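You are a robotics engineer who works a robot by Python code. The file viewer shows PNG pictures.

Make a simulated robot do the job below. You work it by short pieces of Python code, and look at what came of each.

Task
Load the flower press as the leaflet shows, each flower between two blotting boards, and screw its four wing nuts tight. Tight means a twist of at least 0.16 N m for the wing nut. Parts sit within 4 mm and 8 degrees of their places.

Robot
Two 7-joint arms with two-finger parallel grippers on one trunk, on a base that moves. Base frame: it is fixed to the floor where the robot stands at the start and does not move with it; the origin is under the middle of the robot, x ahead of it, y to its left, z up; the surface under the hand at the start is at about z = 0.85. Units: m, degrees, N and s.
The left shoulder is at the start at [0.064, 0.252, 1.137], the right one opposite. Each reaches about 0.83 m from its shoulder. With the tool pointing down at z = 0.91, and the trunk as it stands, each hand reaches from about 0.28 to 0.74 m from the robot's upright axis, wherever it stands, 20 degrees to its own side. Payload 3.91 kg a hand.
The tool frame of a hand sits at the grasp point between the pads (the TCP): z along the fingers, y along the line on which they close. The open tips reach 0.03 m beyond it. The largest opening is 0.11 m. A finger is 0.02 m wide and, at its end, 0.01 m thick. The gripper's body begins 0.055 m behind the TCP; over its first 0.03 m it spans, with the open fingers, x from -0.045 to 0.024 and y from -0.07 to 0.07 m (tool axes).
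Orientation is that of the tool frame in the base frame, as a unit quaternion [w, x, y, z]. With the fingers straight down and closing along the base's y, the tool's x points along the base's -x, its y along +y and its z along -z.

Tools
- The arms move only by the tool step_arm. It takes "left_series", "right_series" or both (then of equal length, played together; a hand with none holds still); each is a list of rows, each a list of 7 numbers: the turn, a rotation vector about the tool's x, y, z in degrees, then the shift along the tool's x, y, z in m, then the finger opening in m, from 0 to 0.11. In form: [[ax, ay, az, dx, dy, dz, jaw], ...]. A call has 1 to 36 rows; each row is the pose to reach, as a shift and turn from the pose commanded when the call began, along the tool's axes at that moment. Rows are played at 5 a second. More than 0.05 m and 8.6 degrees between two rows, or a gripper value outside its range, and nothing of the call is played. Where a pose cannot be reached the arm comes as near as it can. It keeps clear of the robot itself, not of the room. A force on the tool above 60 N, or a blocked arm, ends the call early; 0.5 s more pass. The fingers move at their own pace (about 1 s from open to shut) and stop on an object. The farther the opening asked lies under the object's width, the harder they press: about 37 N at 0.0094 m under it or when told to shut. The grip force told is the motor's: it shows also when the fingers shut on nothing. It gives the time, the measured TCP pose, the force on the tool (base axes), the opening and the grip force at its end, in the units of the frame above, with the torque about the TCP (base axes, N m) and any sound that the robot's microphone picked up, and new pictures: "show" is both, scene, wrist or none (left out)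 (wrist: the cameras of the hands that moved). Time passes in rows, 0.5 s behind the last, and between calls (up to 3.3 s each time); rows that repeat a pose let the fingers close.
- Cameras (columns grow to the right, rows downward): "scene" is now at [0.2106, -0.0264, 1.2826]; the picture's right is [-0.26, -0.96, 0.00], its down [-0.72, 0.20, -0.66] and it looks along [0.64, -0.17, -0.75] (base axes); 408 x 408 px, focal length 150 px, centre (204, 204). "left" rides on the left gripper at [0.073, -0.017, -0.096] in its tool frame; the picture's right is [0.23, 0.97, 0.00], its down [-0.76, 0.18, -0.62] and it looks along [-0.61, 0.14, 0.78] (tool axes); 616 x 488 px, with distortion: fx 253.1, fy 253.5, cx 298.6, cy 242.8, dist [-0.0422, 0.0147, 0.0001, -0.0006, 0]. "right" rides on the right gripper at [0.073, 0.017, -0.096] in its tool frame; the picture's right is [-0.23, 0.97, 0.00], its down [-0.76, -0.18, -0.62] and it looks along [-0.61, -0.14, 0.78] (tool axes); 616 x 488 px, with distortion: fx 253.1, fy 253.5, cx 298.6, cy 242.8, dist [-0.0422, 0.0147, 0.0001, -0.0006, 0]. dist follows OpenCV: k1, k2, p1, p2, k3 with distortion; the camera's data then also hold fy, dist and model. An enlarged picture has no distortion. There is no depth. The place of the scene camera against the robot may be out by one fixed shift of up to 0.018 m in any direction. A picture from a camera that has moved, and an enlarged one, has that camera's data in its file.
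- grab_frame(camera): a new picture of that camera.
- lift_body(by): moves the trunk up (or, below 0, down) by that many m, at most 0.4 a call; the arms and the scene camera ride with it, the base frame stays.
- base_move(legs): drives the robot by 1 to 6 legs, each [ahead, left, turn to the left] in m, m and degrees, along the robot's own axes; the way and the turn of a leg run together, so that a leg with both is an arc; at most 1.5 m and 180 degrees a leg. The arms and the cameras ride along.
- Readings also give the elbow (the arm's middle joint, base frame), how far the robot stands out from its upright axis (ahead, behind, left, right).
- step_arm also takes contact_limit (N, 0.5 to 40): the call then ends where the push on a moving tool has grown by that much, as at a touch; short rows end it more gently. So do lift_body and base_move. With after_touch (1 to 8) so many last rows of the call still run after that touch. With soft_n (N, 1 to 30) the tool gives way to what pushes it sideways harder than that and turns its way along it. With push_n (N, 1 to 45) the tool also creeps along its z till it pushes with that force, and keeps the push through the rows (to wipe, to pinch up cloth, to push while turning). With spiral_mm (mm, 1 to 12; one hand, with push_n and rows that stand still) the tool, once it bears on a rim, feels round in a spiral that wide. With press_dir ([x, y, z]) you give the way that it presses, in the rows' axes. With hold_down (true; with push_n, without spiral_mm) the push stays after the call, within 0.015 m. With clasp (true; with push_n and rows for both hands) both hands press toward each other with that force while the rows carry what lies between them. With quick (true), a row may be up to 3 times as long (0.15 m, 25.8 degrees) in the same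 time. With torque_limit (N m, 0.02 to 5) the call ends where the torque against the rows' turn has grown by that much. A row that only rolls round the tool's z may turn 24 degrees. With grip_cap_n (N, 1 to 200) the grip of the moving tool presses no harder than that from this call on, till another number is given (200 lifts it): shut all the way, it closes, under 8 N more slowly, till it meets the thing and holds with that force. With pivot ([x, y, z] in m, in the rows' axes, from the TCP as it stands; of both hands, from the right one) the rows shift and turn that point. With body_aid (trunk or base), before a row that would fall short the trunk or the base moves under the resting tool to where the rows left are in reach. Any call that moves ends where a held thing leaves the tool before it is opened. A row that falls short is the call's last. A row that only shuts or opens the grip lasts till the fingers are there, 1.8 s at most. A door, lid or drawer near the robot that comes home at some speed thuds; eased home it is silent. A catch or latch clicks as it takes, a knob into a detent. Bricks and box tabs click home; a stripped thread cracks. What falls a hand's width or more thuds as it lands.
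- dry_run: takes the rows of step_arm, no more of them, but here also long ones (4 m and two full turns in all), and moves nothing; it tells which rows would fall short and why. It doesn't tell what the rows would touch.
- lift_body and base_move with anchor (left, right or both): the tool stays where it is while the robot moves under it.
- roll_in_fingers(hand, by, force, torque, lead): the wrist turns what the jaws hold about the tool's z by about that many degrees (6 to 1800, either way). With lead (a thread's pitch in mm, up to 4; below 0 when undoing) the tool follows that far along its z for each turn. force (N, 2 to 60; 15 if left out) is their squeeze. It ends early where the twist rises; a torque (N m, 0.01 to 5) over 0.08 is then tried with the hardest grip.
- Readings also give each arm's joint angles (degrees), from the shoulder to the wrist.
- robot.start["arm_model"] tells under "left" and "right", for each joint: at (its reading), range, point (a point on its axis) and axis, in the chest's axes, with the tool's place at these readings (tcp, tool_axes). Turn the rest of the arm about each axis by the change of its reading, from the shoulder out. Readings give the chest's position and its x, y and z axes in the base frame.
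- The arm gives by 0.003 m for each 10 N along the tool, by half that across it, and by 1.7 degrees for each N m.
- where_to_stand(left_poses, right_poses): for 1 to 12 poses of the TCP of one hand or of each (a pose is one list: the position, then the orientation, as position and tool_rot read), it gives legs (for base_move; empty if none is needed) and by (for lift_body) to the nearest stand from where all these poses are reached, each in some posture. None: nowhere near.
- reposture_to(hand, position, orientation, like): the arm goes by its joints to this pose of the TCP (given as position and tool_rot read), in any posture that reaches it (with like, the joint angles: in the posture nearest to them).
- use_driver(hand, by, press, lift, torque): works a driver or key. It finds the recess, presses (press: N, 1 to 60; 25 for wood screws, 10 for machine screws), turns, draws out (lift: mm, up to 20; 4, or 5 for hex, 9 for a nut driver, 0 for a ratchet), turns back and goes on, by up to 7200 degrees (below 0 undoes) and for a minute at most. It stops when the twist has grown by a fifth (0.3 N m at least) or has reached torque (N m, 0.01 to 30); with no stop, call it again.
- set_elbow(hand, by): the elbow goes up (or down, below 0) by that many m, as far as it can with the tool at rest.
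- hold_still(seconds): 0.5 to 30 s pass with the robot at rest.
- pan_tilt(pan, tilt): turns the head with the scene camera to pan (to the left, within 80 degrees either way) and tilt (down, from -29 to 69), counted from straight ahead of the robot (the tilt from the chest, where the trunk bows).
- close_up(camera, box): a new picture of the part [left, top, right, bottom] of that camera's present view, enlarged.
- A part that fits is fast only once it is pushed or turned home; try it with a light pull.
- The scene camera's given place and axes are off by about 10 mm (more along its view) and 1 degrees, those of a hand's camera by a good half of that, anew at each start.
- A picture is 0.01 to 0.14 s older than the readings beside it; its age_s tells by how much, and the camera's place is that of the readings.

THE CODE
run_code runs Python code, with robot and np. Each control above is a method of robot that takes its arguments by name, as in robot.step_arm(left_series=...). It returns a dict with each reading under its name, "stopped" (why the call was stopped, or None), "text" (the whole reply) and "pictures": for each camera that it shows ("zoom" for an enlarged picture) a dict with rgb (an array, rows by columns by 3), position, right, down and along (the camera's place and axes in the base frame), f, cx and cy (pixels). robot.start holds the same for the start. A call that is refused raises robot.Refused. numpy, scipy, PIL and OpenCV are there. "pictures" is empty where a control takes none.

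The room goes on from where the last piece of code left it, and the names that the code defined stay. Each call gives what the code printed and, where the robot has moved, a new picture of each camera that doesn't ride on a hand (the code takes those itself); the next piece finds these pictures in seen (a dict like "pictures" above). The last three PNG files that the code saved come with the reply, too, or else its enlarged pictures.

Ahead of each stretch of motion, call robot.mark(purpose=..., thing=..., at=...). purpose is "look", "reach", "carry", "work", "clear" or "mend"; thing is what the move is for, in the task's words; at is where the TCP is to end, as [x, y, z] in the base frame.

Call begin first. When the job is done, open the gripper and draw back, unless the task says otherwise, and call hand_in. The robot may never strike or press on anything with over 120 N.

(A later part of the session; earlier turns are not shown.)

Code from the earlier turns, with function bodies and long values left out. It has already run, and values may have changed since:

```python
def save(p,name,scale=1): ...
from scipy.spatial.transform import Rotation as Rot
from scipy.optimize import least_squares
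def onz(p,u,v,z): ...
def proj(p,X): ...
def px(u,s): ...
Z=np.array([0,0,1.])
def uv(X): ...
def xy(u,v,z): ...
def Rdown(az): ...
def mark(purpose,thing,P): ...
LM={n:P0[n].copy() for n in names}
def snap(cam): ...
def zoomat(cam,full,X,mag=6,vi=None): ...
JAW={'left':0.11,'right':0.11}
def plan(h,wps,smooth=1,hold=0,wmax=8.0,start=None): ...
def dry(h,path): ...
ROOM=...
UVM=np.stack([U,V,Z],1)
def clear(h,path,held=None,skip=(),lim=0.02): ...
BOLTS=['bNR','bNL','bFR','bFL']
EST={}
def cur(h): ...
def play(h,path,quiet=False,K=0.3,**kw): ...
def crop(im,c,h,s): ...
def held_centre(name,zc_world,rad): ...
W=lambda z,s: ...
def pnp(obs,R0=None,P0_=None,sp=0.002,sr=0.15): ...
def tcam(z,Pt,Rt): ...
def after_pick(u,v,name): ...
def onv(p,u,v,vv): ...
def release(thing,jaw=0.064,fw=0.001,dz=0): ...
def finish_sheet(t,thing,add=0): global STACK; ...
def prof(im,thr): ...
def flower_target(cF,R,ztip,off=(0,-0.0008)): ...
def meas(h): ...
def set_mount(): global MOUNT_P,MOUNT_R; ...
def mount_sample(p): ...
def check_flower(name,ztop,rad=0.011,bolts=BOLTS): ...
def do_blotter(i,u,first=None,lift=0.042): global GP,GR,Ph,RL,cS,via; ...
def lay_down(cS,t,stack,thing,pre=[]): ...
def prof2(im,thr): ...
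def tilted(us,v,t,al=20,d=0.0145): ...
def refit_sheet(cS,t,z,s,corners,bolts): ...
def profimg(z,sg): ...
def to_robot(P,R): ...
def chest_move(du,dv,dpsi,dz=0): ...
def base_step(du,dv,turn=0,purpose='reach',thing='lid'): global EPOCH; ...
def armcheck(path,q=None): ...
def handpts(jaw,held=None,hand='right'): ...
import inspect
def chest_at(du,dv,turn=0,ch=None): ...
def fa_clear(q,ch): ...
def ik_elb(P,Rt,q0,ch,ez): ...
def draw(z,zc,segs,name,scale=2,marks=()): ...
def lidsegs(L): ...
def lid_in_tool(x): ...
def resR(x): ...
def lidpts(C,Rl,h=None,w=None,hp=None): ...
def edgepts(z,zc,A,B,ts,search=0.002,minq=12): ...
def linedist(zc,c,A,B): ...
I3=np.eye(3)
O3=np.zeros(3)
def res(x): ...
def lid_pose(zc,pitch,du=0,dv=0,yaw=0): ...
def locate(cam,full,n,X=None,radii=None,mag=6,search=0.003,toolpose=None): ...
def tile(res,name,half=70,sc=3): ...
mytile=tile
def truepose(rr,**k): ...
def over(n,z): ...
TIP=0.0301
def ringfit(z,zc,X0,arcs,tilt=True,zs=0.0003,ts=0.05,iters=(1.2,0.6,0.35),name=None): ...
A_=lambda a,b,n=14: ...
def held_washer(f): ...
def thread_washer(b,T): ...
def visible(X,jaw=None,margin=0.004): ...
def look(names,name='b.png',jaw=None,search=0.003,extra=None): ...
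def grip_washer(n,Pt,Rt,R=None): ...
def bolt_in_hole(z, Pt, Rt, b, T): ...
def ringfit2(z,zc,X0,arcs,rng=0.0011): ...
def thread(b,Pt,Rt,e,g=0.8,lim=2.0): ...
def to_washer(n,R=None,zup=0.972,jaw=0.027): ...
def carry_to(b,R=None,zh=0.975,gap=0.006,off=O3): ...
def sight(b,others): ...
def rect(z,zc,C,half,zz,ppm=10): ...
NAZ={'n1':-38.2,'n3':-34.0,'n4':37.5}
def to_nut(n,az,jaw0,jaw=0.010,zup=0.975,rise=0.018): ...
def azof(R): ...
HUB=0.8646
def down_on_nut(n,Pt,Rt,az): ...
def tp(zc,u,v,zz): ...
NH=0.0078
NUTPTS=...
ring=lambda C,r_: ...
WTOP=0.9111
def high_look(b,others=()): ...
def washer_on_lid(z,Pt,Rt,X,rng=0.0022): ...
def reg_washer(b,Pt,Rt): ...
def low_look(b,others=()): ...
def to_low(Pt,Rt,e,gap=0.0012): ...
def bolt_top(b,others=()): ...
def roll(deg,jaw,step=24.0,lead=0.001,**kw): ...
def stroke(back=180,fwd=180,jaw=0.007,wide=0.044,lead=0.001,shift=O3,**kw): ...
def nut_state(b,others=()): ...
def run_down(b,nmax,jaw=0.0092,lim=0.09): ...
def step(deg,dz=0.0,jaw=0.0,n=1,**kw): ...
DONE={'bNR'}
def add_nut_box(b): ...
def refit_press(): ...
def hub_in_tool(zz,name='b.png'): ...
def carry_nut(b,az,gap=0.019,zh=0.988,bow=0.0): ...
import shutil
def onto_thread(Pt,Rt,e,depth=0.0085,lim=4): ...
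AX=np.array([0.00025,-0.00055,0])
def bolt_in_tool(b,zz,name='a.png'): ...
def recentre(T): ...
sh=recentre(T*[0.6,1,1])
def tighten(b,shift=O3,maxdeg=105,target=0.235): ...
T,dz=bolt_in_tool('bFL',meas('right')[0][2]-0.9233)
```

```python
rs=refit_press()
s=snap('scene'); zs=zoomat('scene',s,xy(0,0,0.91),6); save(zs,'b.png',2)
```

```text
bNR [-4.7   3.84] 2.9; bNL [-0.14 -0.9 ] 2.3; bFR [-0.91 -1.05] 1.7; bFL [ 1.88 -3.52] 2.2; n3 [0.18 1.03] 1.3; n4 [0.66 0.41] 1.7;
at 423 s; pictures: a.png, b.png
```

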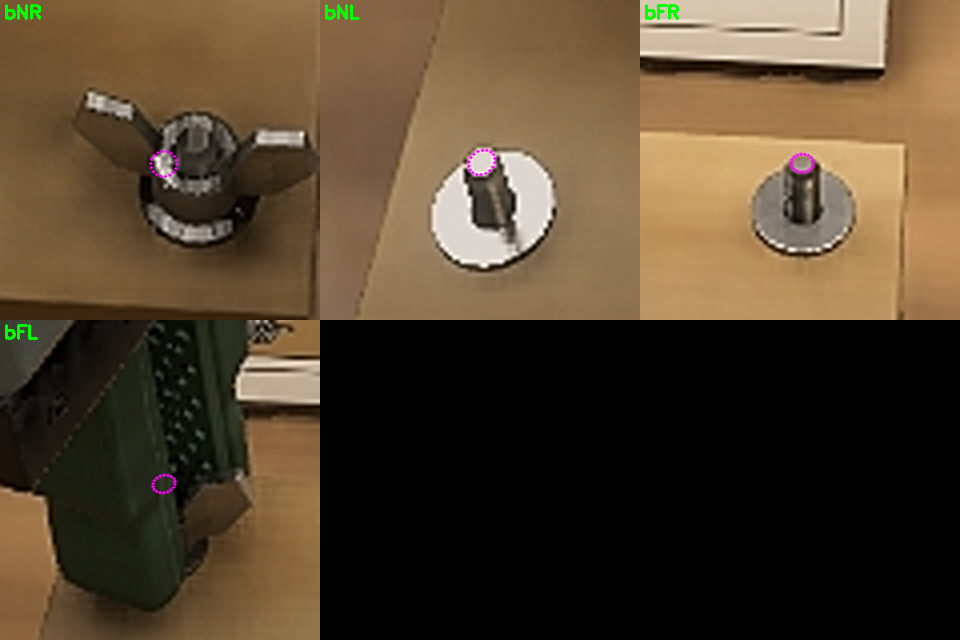

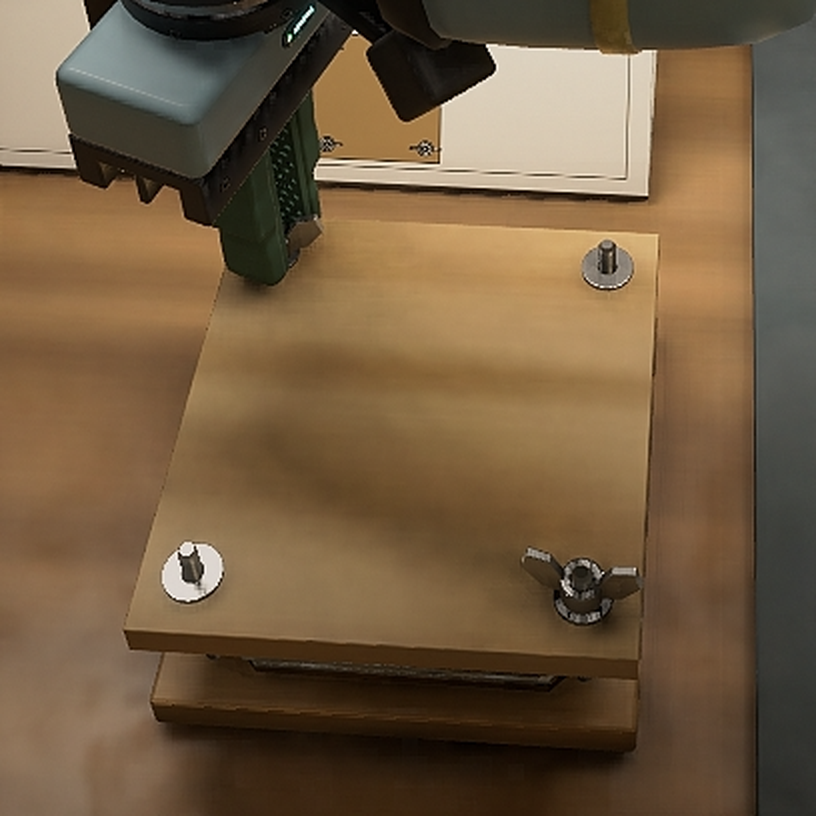

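```python
DONE.add('bFL')
Pm,Rm=meas('right'); Pc=over('bFL',0.9452)-cur('right')[1]@AX; Rc=Rdown(azof(Rm)); EST['right']=(Pc,Rc)
path=to_nut('n3',360+NAZ['n3'],0.02,jaw=0.009,zup=0.985,rise=0.024)
clear('right',path[1:],skip=('bFL',),lim=0.03); armcheck(path); print(dry('right',path))
mark('clear','wing nut',Pc+0.024*Z); r=play('right',[(Pc+0.001*Z,Rc,0.02)],K=0)
add_nut_box('bFL')
mark('reach','wing nut',over('n3',HUB+TIP)); r=play('right',path,K=0.1)
s=snap('scene'); zs=zoomat('scene',s,xy(0,0,0.91),6); save(zs,'a.png',2)
f=snap('right'); save(f,'c.png',1.5); z=zoomat('right',f,LM['n3'],5); save(z,'b.png',2)
```

```text
clearance mm: {'fing-n3': (5.8, 16), 'fing-plid': (13.0, 0), 'fing-nb1': (22.3, 16), 'body-leaf2': (23.6, 0), 'fing-stack': (24.0, 0), 'fing-mat': (24.3, 16)} rows 18
forearm clearance (0.078, 'leaf3', 0, 0.25) end q [ 74.  78. -84. 109.  77. -72. -92.] err 0.0 elbow [-0.1544 -0.59    1.201 ]
every row is in reach
t 423.9 stop None right uvz [0.0585 0.0532 0.9439] F [0.0, -1.0, -0.1] M [-0.02, -0.02, 0.01] gap 0.0201 0.0 q [84, 10, -80, 66, 71, -89, 7] elb [-0.04 -0.24  1.15]
   err mm [-0.  -3.5 -2.3] deg [ 0.16 -0.01 -0.57]
t 427.8 stop None right uvz [ 0.0413 -0.3703  0.9112] F [0.1, -0.1, 0.6] M [0.03, -0.01, -0.01] gap 0.0105 0.0 q [71, 78, -81, 108, 77, -73, -92] elb [-0.15 -0.59  1.2 ]
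   err mm [ 0.4  0.9 -0.1] deg [ 0.16  0.2  -0.15]
at 428 s; pictures: scene, a.png, c.png, b.png
```

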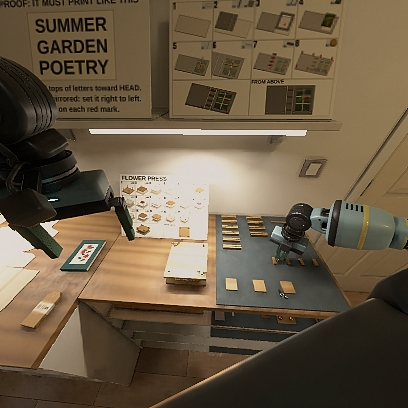

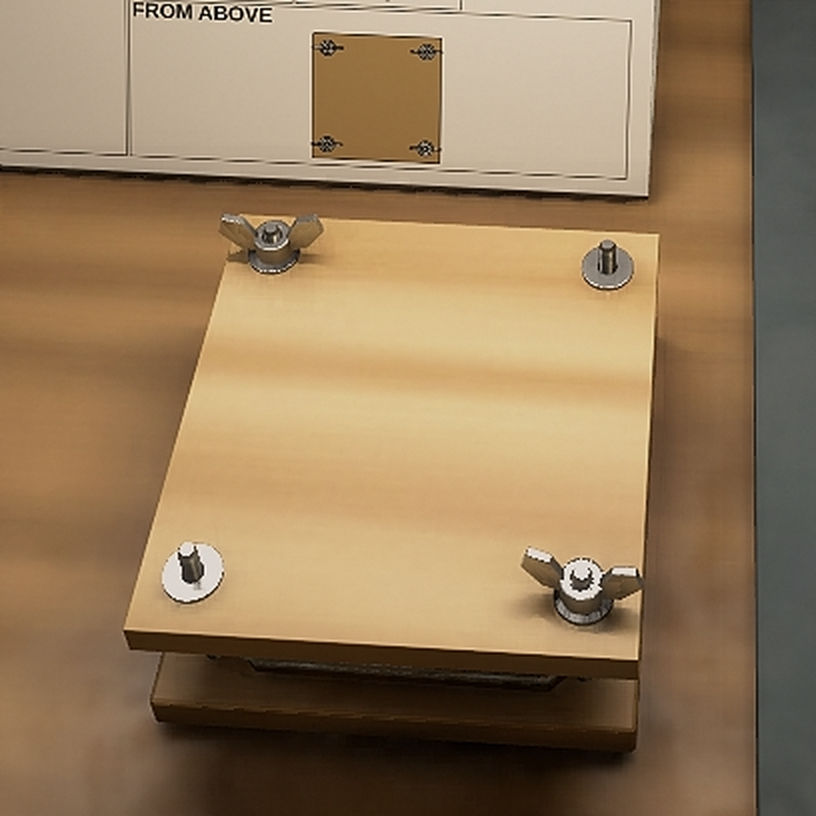

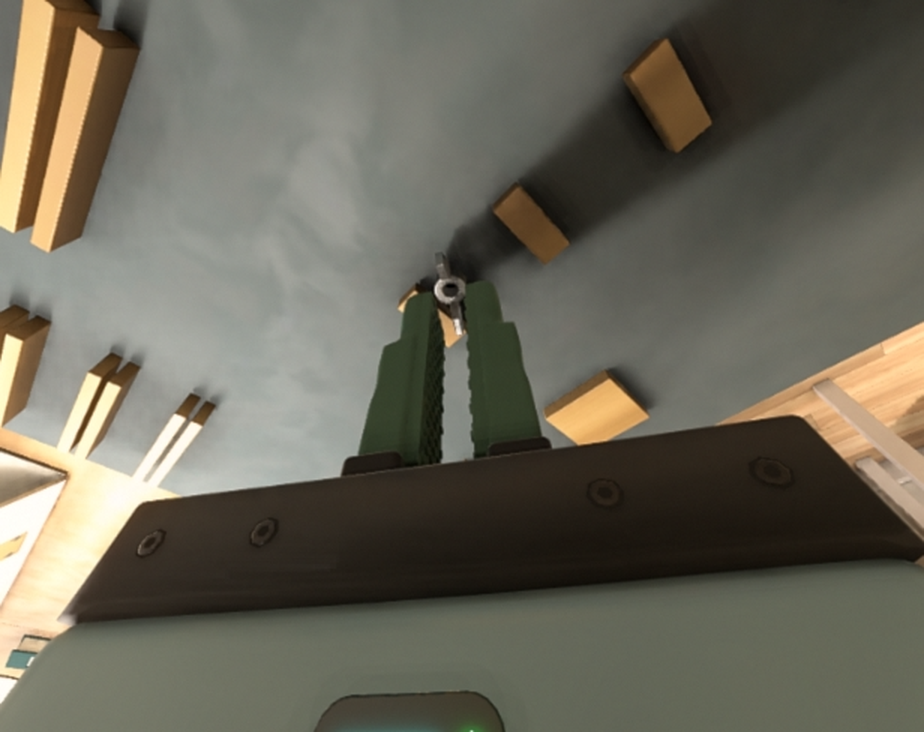

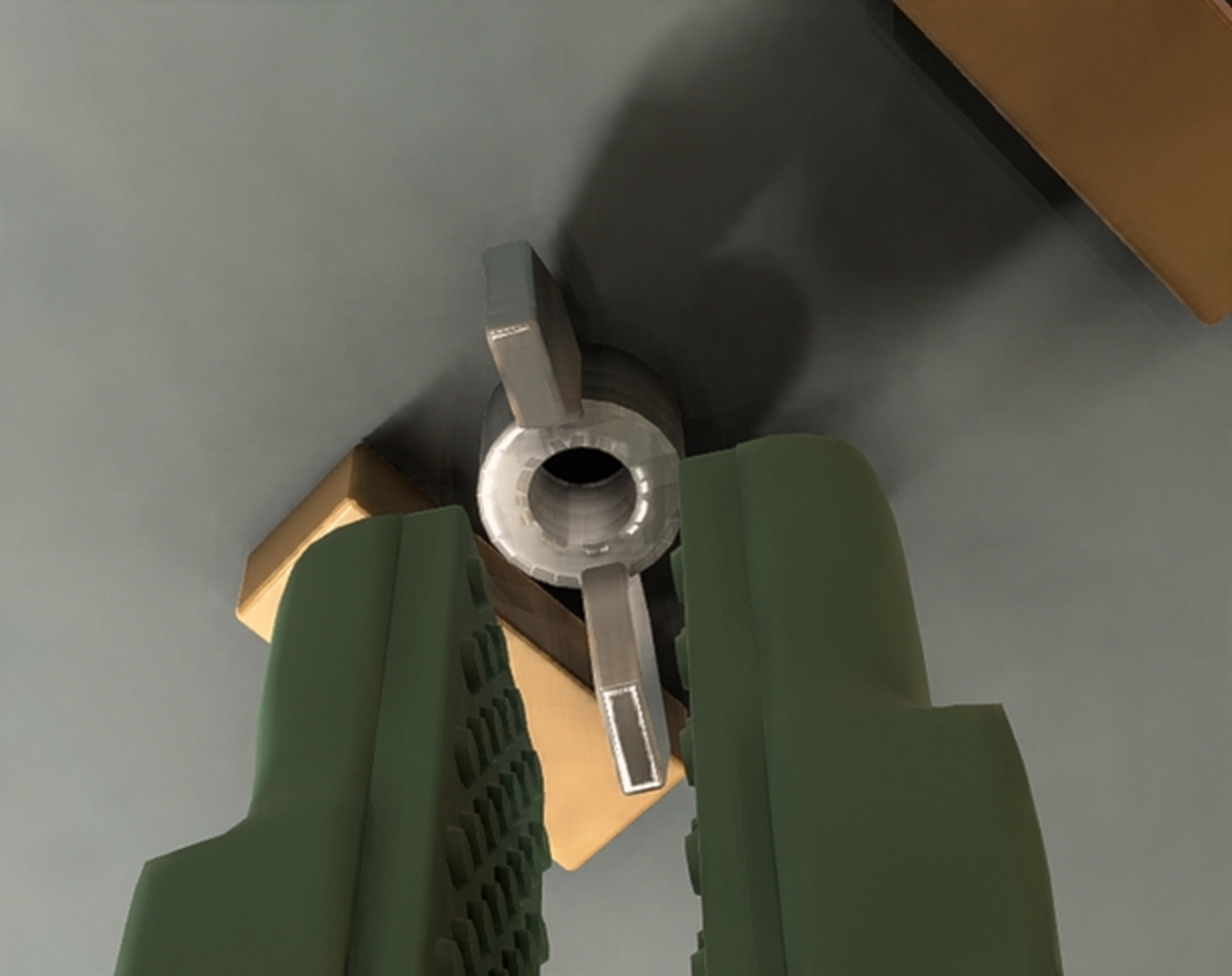

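```python
def nut_from(z,near,far,zprior,sig=0.0008):
    zc=tcam(z,O3,I3); zs=np.linspace(zprior-0.0094-0.004,zprior-0.0094+0.004,81)
    sp=np.array([np.linalg.norm(tp(zc,px(near[0],2),px(near[1],2),q)-tp(zc,px(far[0],2),px(far[1],2),q)) for q in zs]); zsn=zs[np.abs(sp-0.0317).argmin()]+0.0094
    zz=(zsn/0.0005**2+zprior/sig**2)/(1/0.0005**2+1/sig**2)
    a1=tp(zc,px(near[0],2),px(near[1],2),zz-0.0094); a2=tp(zc,px(far[0],2),px(far[1],2),zz-0.0094); m=(a1+a2)/2+[0,0,0.0094]
    Xh,_,pts=ringfit2(z,zc,m,[(0.0033,0,A_(0,350,30))],rng=0.0005); yaw=np.degrees(np.arctan2((a1-a2)[1],(a1-a2)[0]))
    print('z by span',round(zsn*1000,2),'prior',round(zprior*1000,2),'mid',np.round(m*1000,2),'hole',np.round(Xh*1000,2),'yaw in tool',round(yaw,1)); return (Xh+m)/2,yaw
Pc,Rc=cur('right'); Xn,yw=nut_from(z,(510,331),(643,792),Pc[2]-HUB,0.0012)
Pt=LM['n3']-Rc@Xn; EST['right']=(Pt,Rc); print(np.round((Pt-Pc)@UVM*1000,2))
R=Rdown(azof(Rc)-yw); Pg=over('n3',HUB+TIP+0.0006)-R@AX
r=play('right',plan('right',[(np.r_[Pg[:2],Pt[2]-0.003],R,0.009,0.02,1),(Pg+0.003*Z,R,0.009,0.025),(Pg,R,0.009,0.01)],smooth=0,hold=1),contact_limit=3,K=0)
f=snap('right'); z=zoomat('right',f,LM['n3'],5); save(z,'b.png',2)
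```

```text
z by span 46.29 prior 46.69 mid [ 0.92 -2.06 46.35] hole [ 1.22 -1.96 46.35] yaw in tool -1.7
[-2.03 -1.17 -0.33]
t 429.7 stop stopped in row 6 (right hand): the force on the tool changed by as much as was asked; the commanded pose now lies on the row's line, as far along as the tool got right uvz [ 0.043  -0.37    0.8963] F [0.5, -0.2, 0.0] M [0.01, -0.01, 0.01] gap 0.0105 0.0 q [70, 76, -82, 107, 76, -71, -94] elb [-0.15 -0.59  1.19]
    ["stopped in row 6 (right hand): the force on the tool changed by as much as was asked; the commanded pose now lies on the row's line, as far along as the tool got"]
   err mm [2.6 1.4 1. ] deg [0.04 0.23 0.09]
at 430 s; pictures: scene, b.png
```

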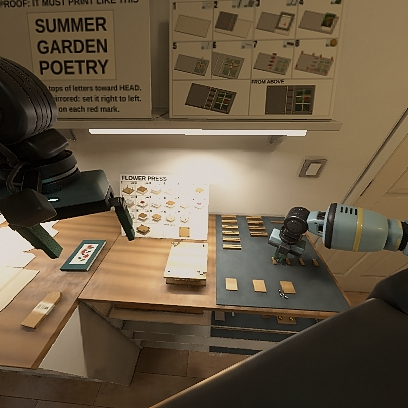

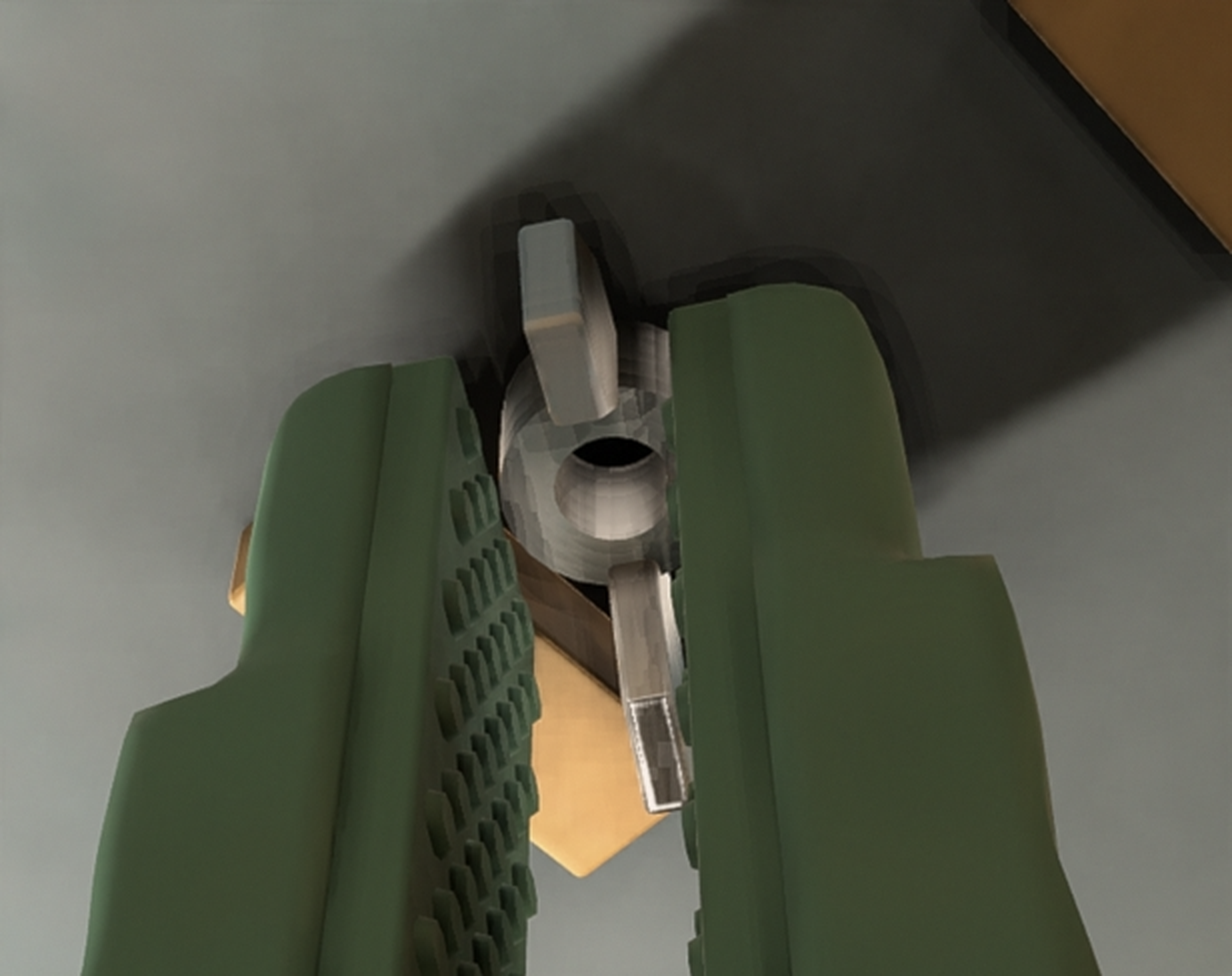

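```python
Xn,yw=nut_from(z,(555,323),(667,812),0.031,0.001)
Rc=R; Pt=LM['n3']-Rc@Xn; EST['right']=(Pt,Rc); zc=tcam(z,O3,I3); tip0=tp(zc,px(555,2),px(323,2),Xn[2]-0.0094); out0=tp(zc,px(546,2),px(222,2),Xn[2]-0.005)
P1=Pt+Rc@((Xn-AX)*[1,1,0]); print('shift',np.round((Xn-AX)*1000,2))
r=play('right',[(P1,Rc,0.009),(P1,Rc,0.0),(P1,Rc,0.0)],K=0)
f=snap('right'); z=zoomat('right',f,LM['n3'],5); save(z,'b.png',2); print(np.round(tip0*1000,2),np.round(out0*1000,2))
```

```text
z by span 29.8 prior 31.0 mid [ 0.    0.22 30.04] hole [ 0.35  0.22 30.04] yaw in tool 1.0
shift [-0.07  0.77 30.04]
t 430.5 stop None right uvz [ 0.0428 -0.3711  0.8948] F [0.2, 0.2, -0.3] M [0.04, 0.02, 0.02] gap 0.0017 36.4 q [70, 76, -82, 107, 76, -71, -94] elb [-0.15 -0.59  1.19]
   err mm [2.4 0.4 0.1] deg [0.04 0.23 0.09]
[15.89  0.5  20.64] [19.27  0.76 25.04]
at 431 s; pictures: scene, b.png
```

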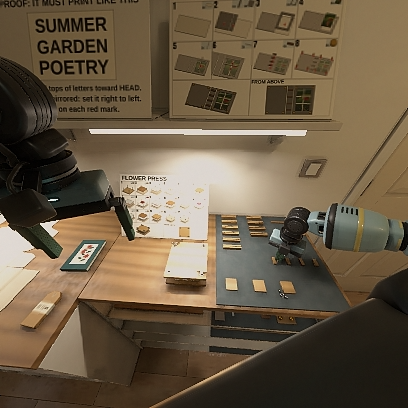

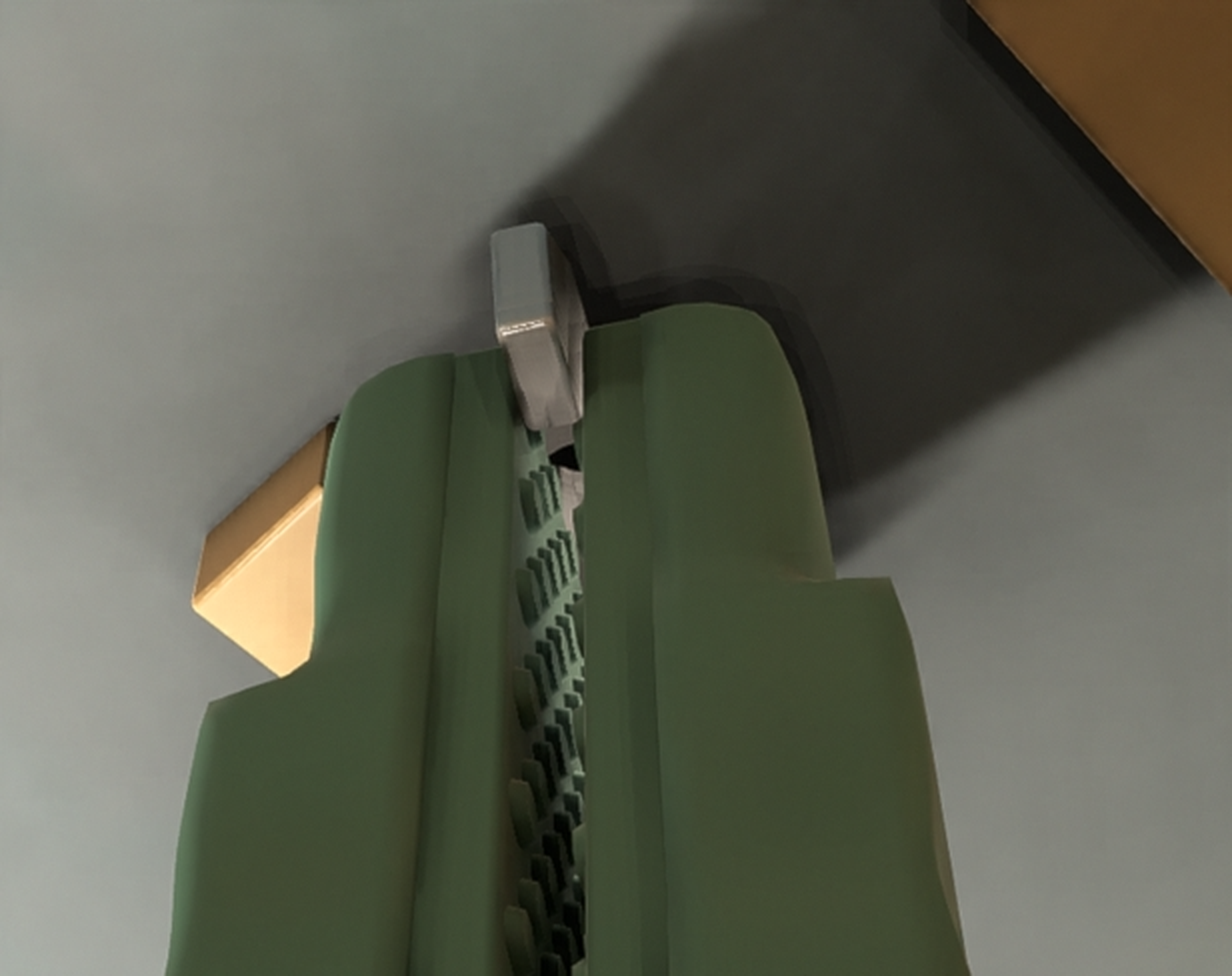

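```python
zc=tcam(z,O3,I3); tip1=tp(zc,px(523,2),px(327,2),0.0208); print(np.round(tip1*1000,2))
NT=np.array([Xn[0]+(tip1[0]-tp(zc,px(523,2),px(327,2),0.02064)[0])+(tp(zc,px(523,2),px(327,2),0.02064)[0]-tip0[0]),-0.00055,0.0302]); print(NT)
path,Ph=carry_nut('bFR',260); clear('right',path[1:],NUTPTS,skip=('n3',),lim=0.04); armcheck(path); print(dry('right',path))
mark('carry','wing nut',over('bFR',0.9233+NT[2])); r=play('right',path,K=0.1); ROOM.pop('n3')
f=snap('right'); save(f,'c.png',1.5); z=zoomat('right',f,LM['bFR'],5)
Pc,Rc=cur('right'); draw(z,tcam(z,Pc,Rc),[],'b.png',marks=ring(LM['bFR'],0.0019)+ring(over('bFR',0.9111),0.009))
```

```text
[16.06 -0.58 20.8 ]
[ 0.0003 -0.0006  0.0302]
clearance mm: {'held-mat': (6.8, 0), 'held-table': (12.8, 0), 'fing-mat': (14.2, 0), 'fing-nb1': (18.8, 0), 'held-bFR': (18.9, 13), 'fing-table': (20.2, 0), 'held-nb1': (22.0, 0), 'fing-bFR': (26.3, 13), 'held-plid': (33.9, 13)} rows 16
forearm clearance (0.098, 'leaf3', 16, 0.25) end q [ 83.  31. -77.  90.  75. -94.  -2.] err 0.0 elbow [-0.032  -0.3569  1.1584]
every row is in reach
t 434.0 stop None right uvz [ 0.0586 -0.059   0.9823] F [1.5, 0.5, 0.3] M [0.0, 0.01, 0.0] gap 0.0017 36.7 q [83, 30, -77, 90, 75, -94, -2] elb [-0.03 -0.36  1.16]
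   err mm [0.7 1.1 2. ] deg [0.16 0.33 0.52]
at 434 s; pictures: scene, c.png, b.png
```

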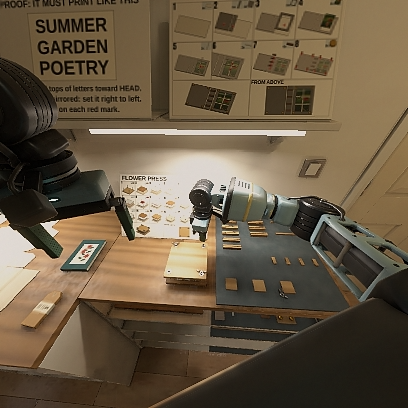

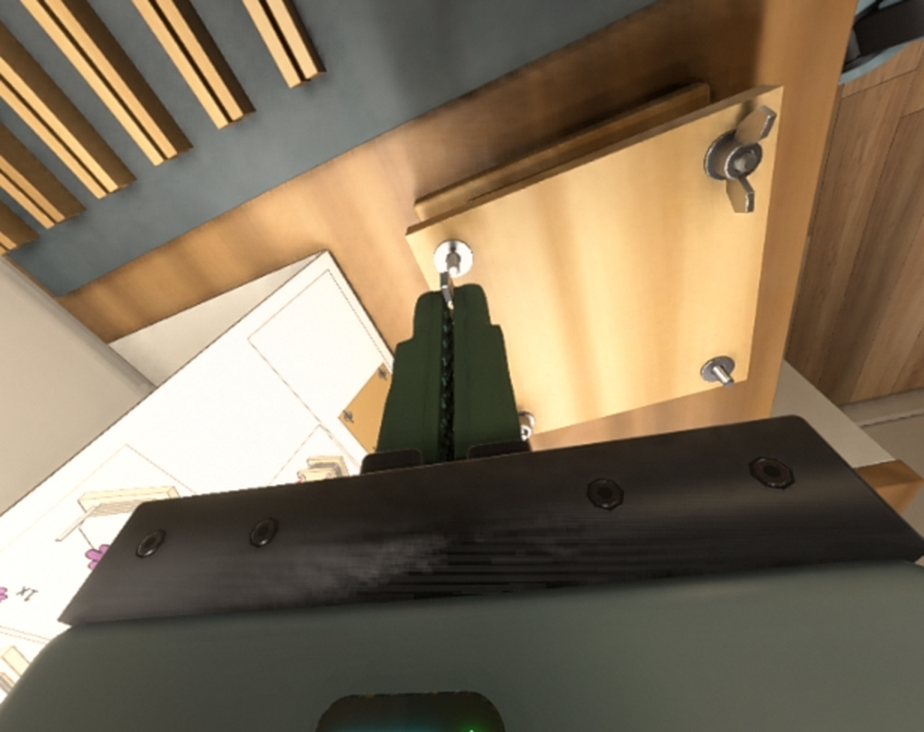

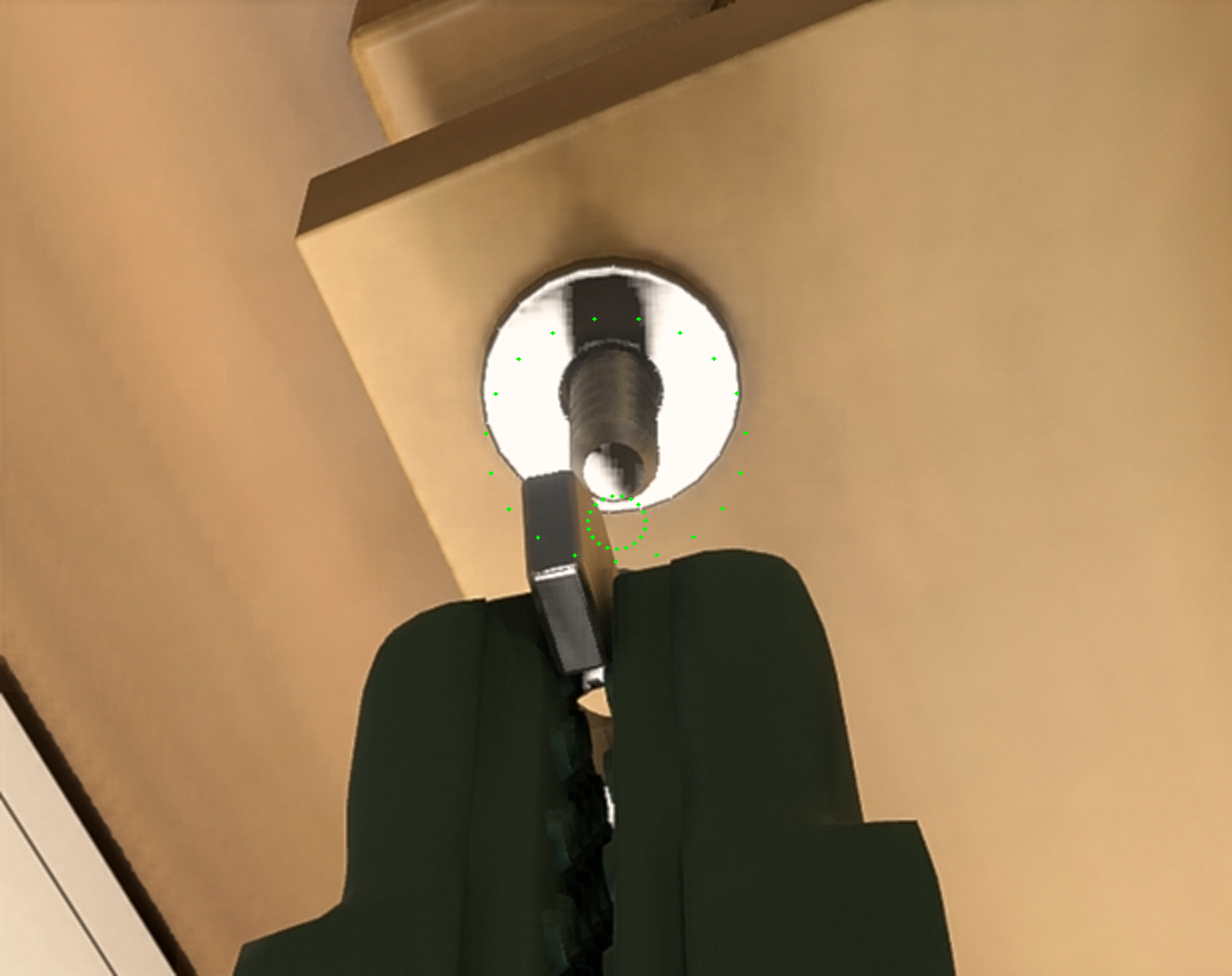

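```python
print('wing tip',np.round(tp(tcam(z,O3,I3),px(555,2),px(574,2),0.0208)*1000,2))
Pc=Pc+0.0015*Z; X=onz(tcam(z,Pc,Rc),px(614,2),px(471,2),0.9233); EST['right']=(Pc-(X-LM['bFR']),Rc); print(np.round((X-LM['bFR'])@UVM*1000,2))
DONE=set()
Pt,Rt,e=high_look('bFR'); reg_washer('bFR',Pt,Rt)
```

```text
wing tip [15.95 -0.53 20.8 ]
[-0.96 -2.76  0.05]
pnp shift mm [-0.76 -2.32 -0.29] deg [1.92 0.35 0.07] res mm 1.07
true [ 0.0582 -0.0595  0.9817] meas [ 0.0586 -0.059   0.9823] washer-bolt [ -1.07  -0.14 -12.2 ] nut-bolt [-0.16  1.89 20.36] ['bNR', 'bNL', 'bFR']
washer-bolt [ -0.41  -0.32 -12.2 ]
at 434 s; pictures: a.png
```

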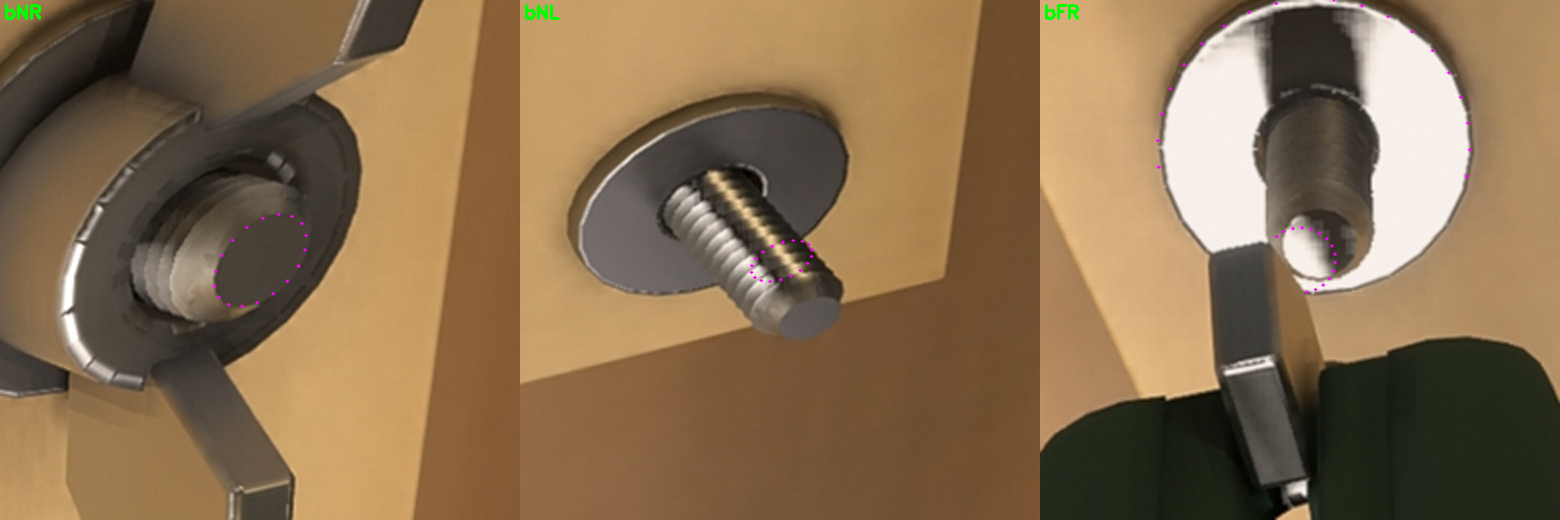

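```python
f=snap('right'); fr=f
def hint_pose(pts,f):
    Pe,Re0=cur('right')
    def g(x):
        c=tcam(f,Pe+x[:3],Rot.from_rotvec(x[3:]).as_matrix()@Re0); return np.r_[np.concatenate([(proj(c,LM[n])[0]-[px(u_,1.5),px(v_,1.5)])/0.5 for n,(u_,v_) in pts.items()]),x[:3]/0.003,x[3:]/0.004]
    x=least_squares(g,np.zeros(6),x_scale=0.001).x; EST['right']=(Pe+x[:3],Rot.from_rotvec(x[3:]).as_matrix()@Re0); print('hint',np.round(x[:3]@UVM*1000,2),np.round(np.degrees(x[3:])@UVM,2))
def others_fit(b,f,rng=0.0012):
    Pc,Rc=cur('right'); rr={}
    for n in BOLTS:
        if n!=b and visible(LM[n],JAW['right']):
            z=zoomat('right',f,LM[n],6)
            if z is None: continue
            zc=tcam(z,O3,I3); Xb,q,pts=ringfit2(z,zc,Rc.T@(LM[n]-Pc),[(0.00195,0,A_(0,350,30))],rng=rng); c=proj(zc,Xb)[0]
            if 25<c[0]<591 and 25<c[1]<463: rr[n]=dict(z=z,c=c,pts=np.repeat(pts,2,0))
    return rr
def high_look(b):
    f=snap('right'); Pc,Rc=cur('right'); rr=others_fit(b,f)
    z=zoomat('right',f,over(b,0.918),6); zc=tcam(z,O3,I3)
    Xb,_,p2=ringfit2(z,zc,Rc.T@(LM[b]-Pc),[(0.00195,0,A_(-190,70,30))],rng=0.0005)
    rr[b]=dict(z=z,c=proj(zc,Xb)[0],pts=np.repeat(p2,2,0)); Pt,Rt=truepose(rr,sr=0.25)
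    X=onz(tcam(z,Pt,Rt),*rr[b]['c'],0.9233); c,pts=washer_on_lid(z,Pt,Rt,over(b,WTOP),0.001); W=onz(tcam(z,Pt,Rt),*c,WTOP)
    rr[b]['pts']=np.vstack([rr[b]['pts'],np.repeat(pts,2,0)]); LM['W'+b]=LM[b]+(W-X); e=Pt+Rt@(NT+[0,0,NH])-X
    print('true',np.round(uv(Pt),4),'meas',np.round(uv(meas('right')[0]),4),'washer-bolt',np.round((W-X)@UVM*1000,2),'nut-bolt',np.round(e@UVM*1000,2),list(rr))
    mytile(rr,'a.png',135,2); return Pt,Rt,e
def low_look(b,rng=0.0018):
    f=snap('right'); Pc,Rc=cur('right'); rr=others_fit(b,f,rng)
    z=zoomat('right',f,over(b,0.914),6); c,pts=washer_on_lid(z,Pc,Rc,LM['W'+b]); rr['W'+b]=dict(z=z,c=c,pts=np.repeat(pts,2,0))
    Pt,Rt=truepose(rr,sp=0.002 if len(rr)>1 else 0.0008); X=onz(tcam(z,Pt,Rt),*c,WTOP)+LM[b]-LM['W'+b]; e=Pt+Rt@(NT+[0,0,NH])-X
    print('true',np.round(uv(Pt),4),'meas',np.round(uv(meas('right')[0]),4),'nut-bolt',np.round(e@UVM*1000,2),list(rr))
    mytile(rr,'a.png',130,2); return Pt,Rt,e
EST['right']=(Pc,Rc)
hint_pose({'bFR':(454,271),'bNR':(748,161),'bNL':(729,383)},f)
Pc,Rc=cur('right'); X=onz(tcam(z,Pc,Rc),px(614,2),px(471,2),0.9233); EST['right']=(Pc-(X-LM['bFR']),Rc); print(np.round((X-LM['bFR'])@UVM*1000,2))
Pt,Rt,e=high_look('bFR')
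```

```text
hint [0.74 2.4  1.46] [0.09 0.06 0.31]
[-0.02  0.37  0.05]
pnp shift mm [ 0.22 -0.18 -0.72] deg [ 0.38 -0.03  0.01] res mm 0.54
true [ 0.059  -0.0581  0.9827] meas [ 0.0586 -0.059   0.9823] washer-bolt [  0.25  -0.04 -12.2 ] nut-bolt [ 0.84  2.43 21.4 ] ['bNR', 'bNL', 'bFR']
at 434 s; pictures: a.png
```

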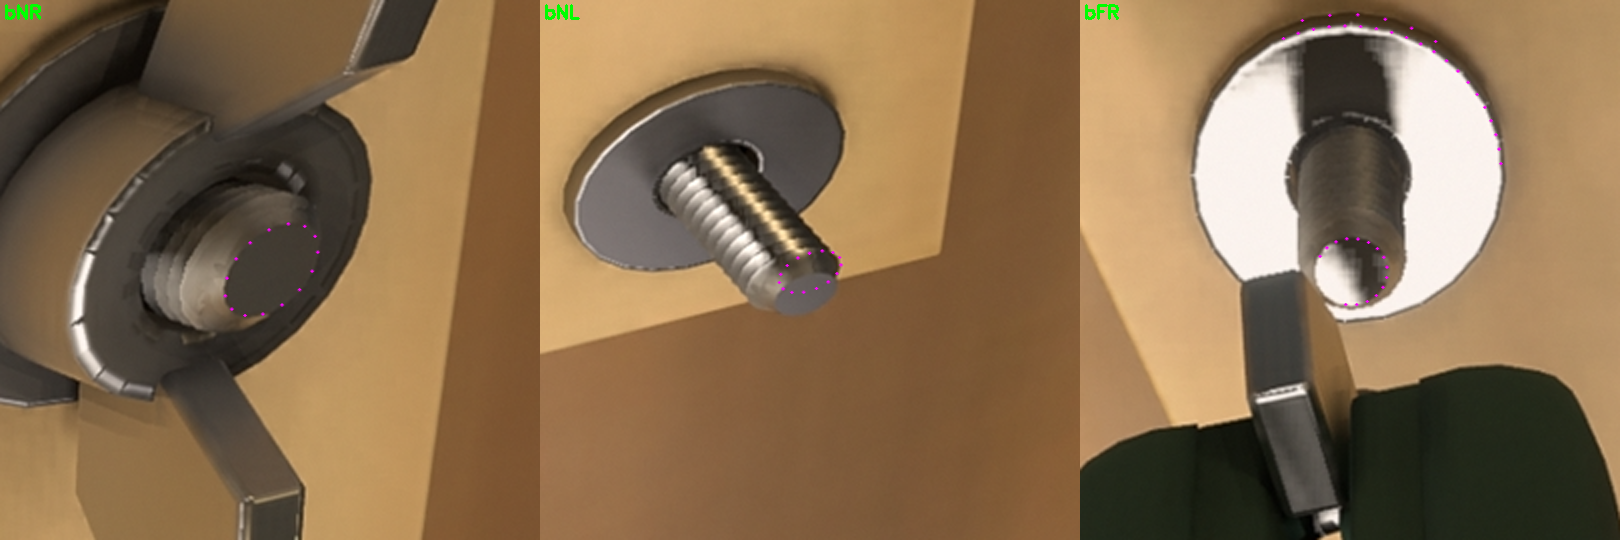

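```python
exec(inspect.getsource(others_fit).replace("if n!=b and visible","if n!=b and np.linalg.norm(LM[n]-LM[b])<0.13 and visible"))
Pt,Rt,e=high_look('bFR'); shutil.copy('a.png','b.png')
r=to_low(Pt,Rt,e)
Pt,Rt,e=low_look('bFR')
```

```text
pnp shift mm [ 0.02  0.35 -1.02] deg [ 0.01 -0.11  0.23] res mm 0.09
true [ 0.0588 -0.0576  0.9824] meas [ 0.0586 -0.059   0.9823] washer-bolt [  0.26  -0.07 -12.2 ] nut-bolt [ 0.85  2.69 21.1 ] ['bNR', 'bFR']
t 435.1 stop None right uvz [ 0.0571 -0.0609  0.9629] F [-0.1, 0.2, 0.0] M [0.01, -0.06, -0.02] gap 0.0017 37.0 q [81, 31, -77, 89, 73, -92, -2] elb [-0.04 -0.36  1.15]
   err mm [-0.8 -0.6  0.4] deg [ 0.04  0.34 -0.48]
pnp shift mm [ 0.51 -0.2   0.43] deg [-0.01  0.06 -0.17] res mm 0.21
true [ 0.0584 -0.0605  0.9629] meas [ 0.0571 -0.0609  0.9629] nut-bolt [ 0.47 -0.55  1.63] ['bNR', 'WbFR']
at 435 s; pictures: scene, b.png, a.png
```

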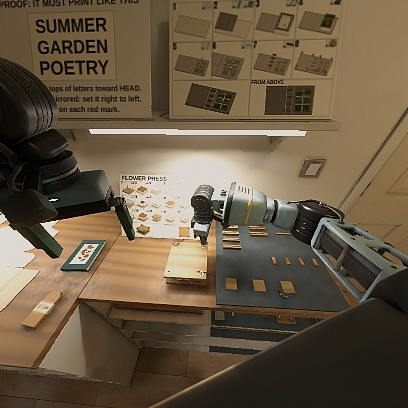

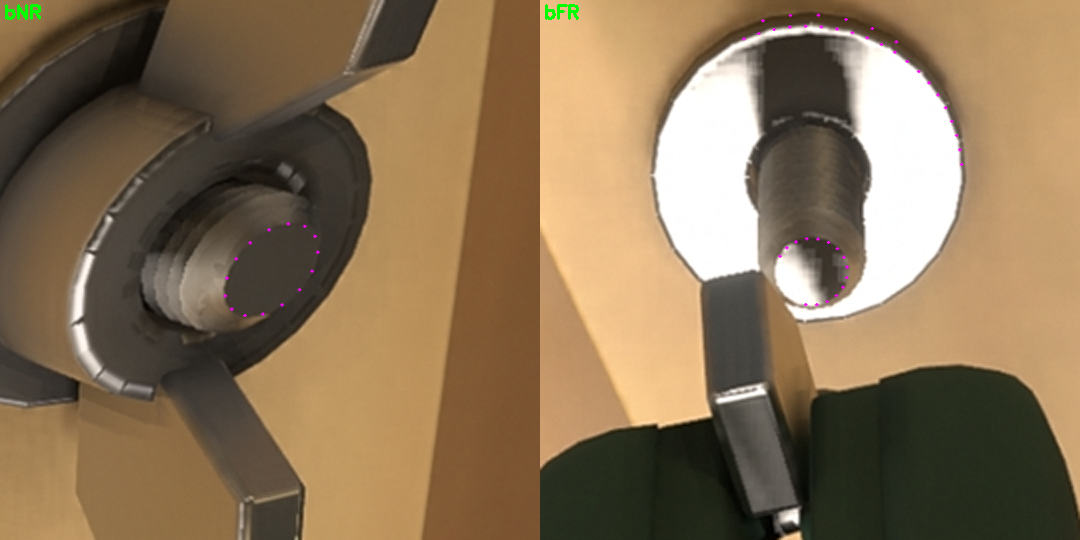

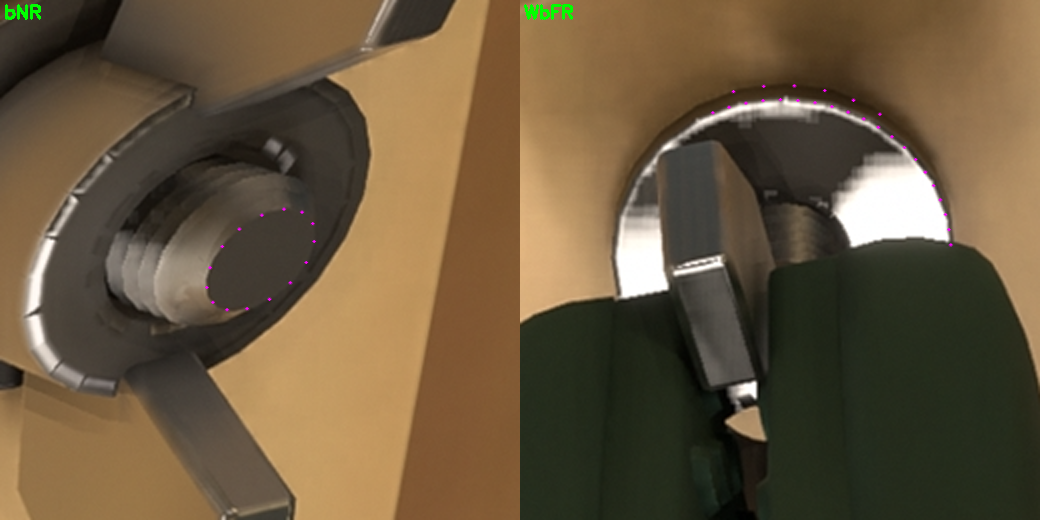

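```python
r=onto_thread(Pt,Rt,e*[0.9,0.9,1],depth=0.008,lim=3.5)
f=snap('right'); z=zoomat('right',f,LM['bFR'],6); save(z,'b.png',2)
Pt,Rt,e=low_look('bFR',0.0025)
```

```text
t 436.9 stop None right uvz [ 0.0576 -0.0621  0.9538] F [0.0, -1.1, 2.5] M [-0.06, -0.01, -0.01] gap 0.0017 36.8 q [81, 31, -78, 89, 73, -91, -3] elb [-0.04 -0.36  1.15]
   err mm [-0.4 -2.1  0.5] deg [ 0.06  0.28 -0.31]
pnp shift mm [-0.04 -0.21  1.03] deg [-0.01  0.05 -0.08] res mm 0.11
true [ 0.058  -0.0602  0.9543] meas [ 0.0576 -0.0621  0.9538] nut-bolt [-0.   -0.17 -6.97] ['bNR', 'WbFR']
at 437 s; pictures: scene, b.png, a.png
```

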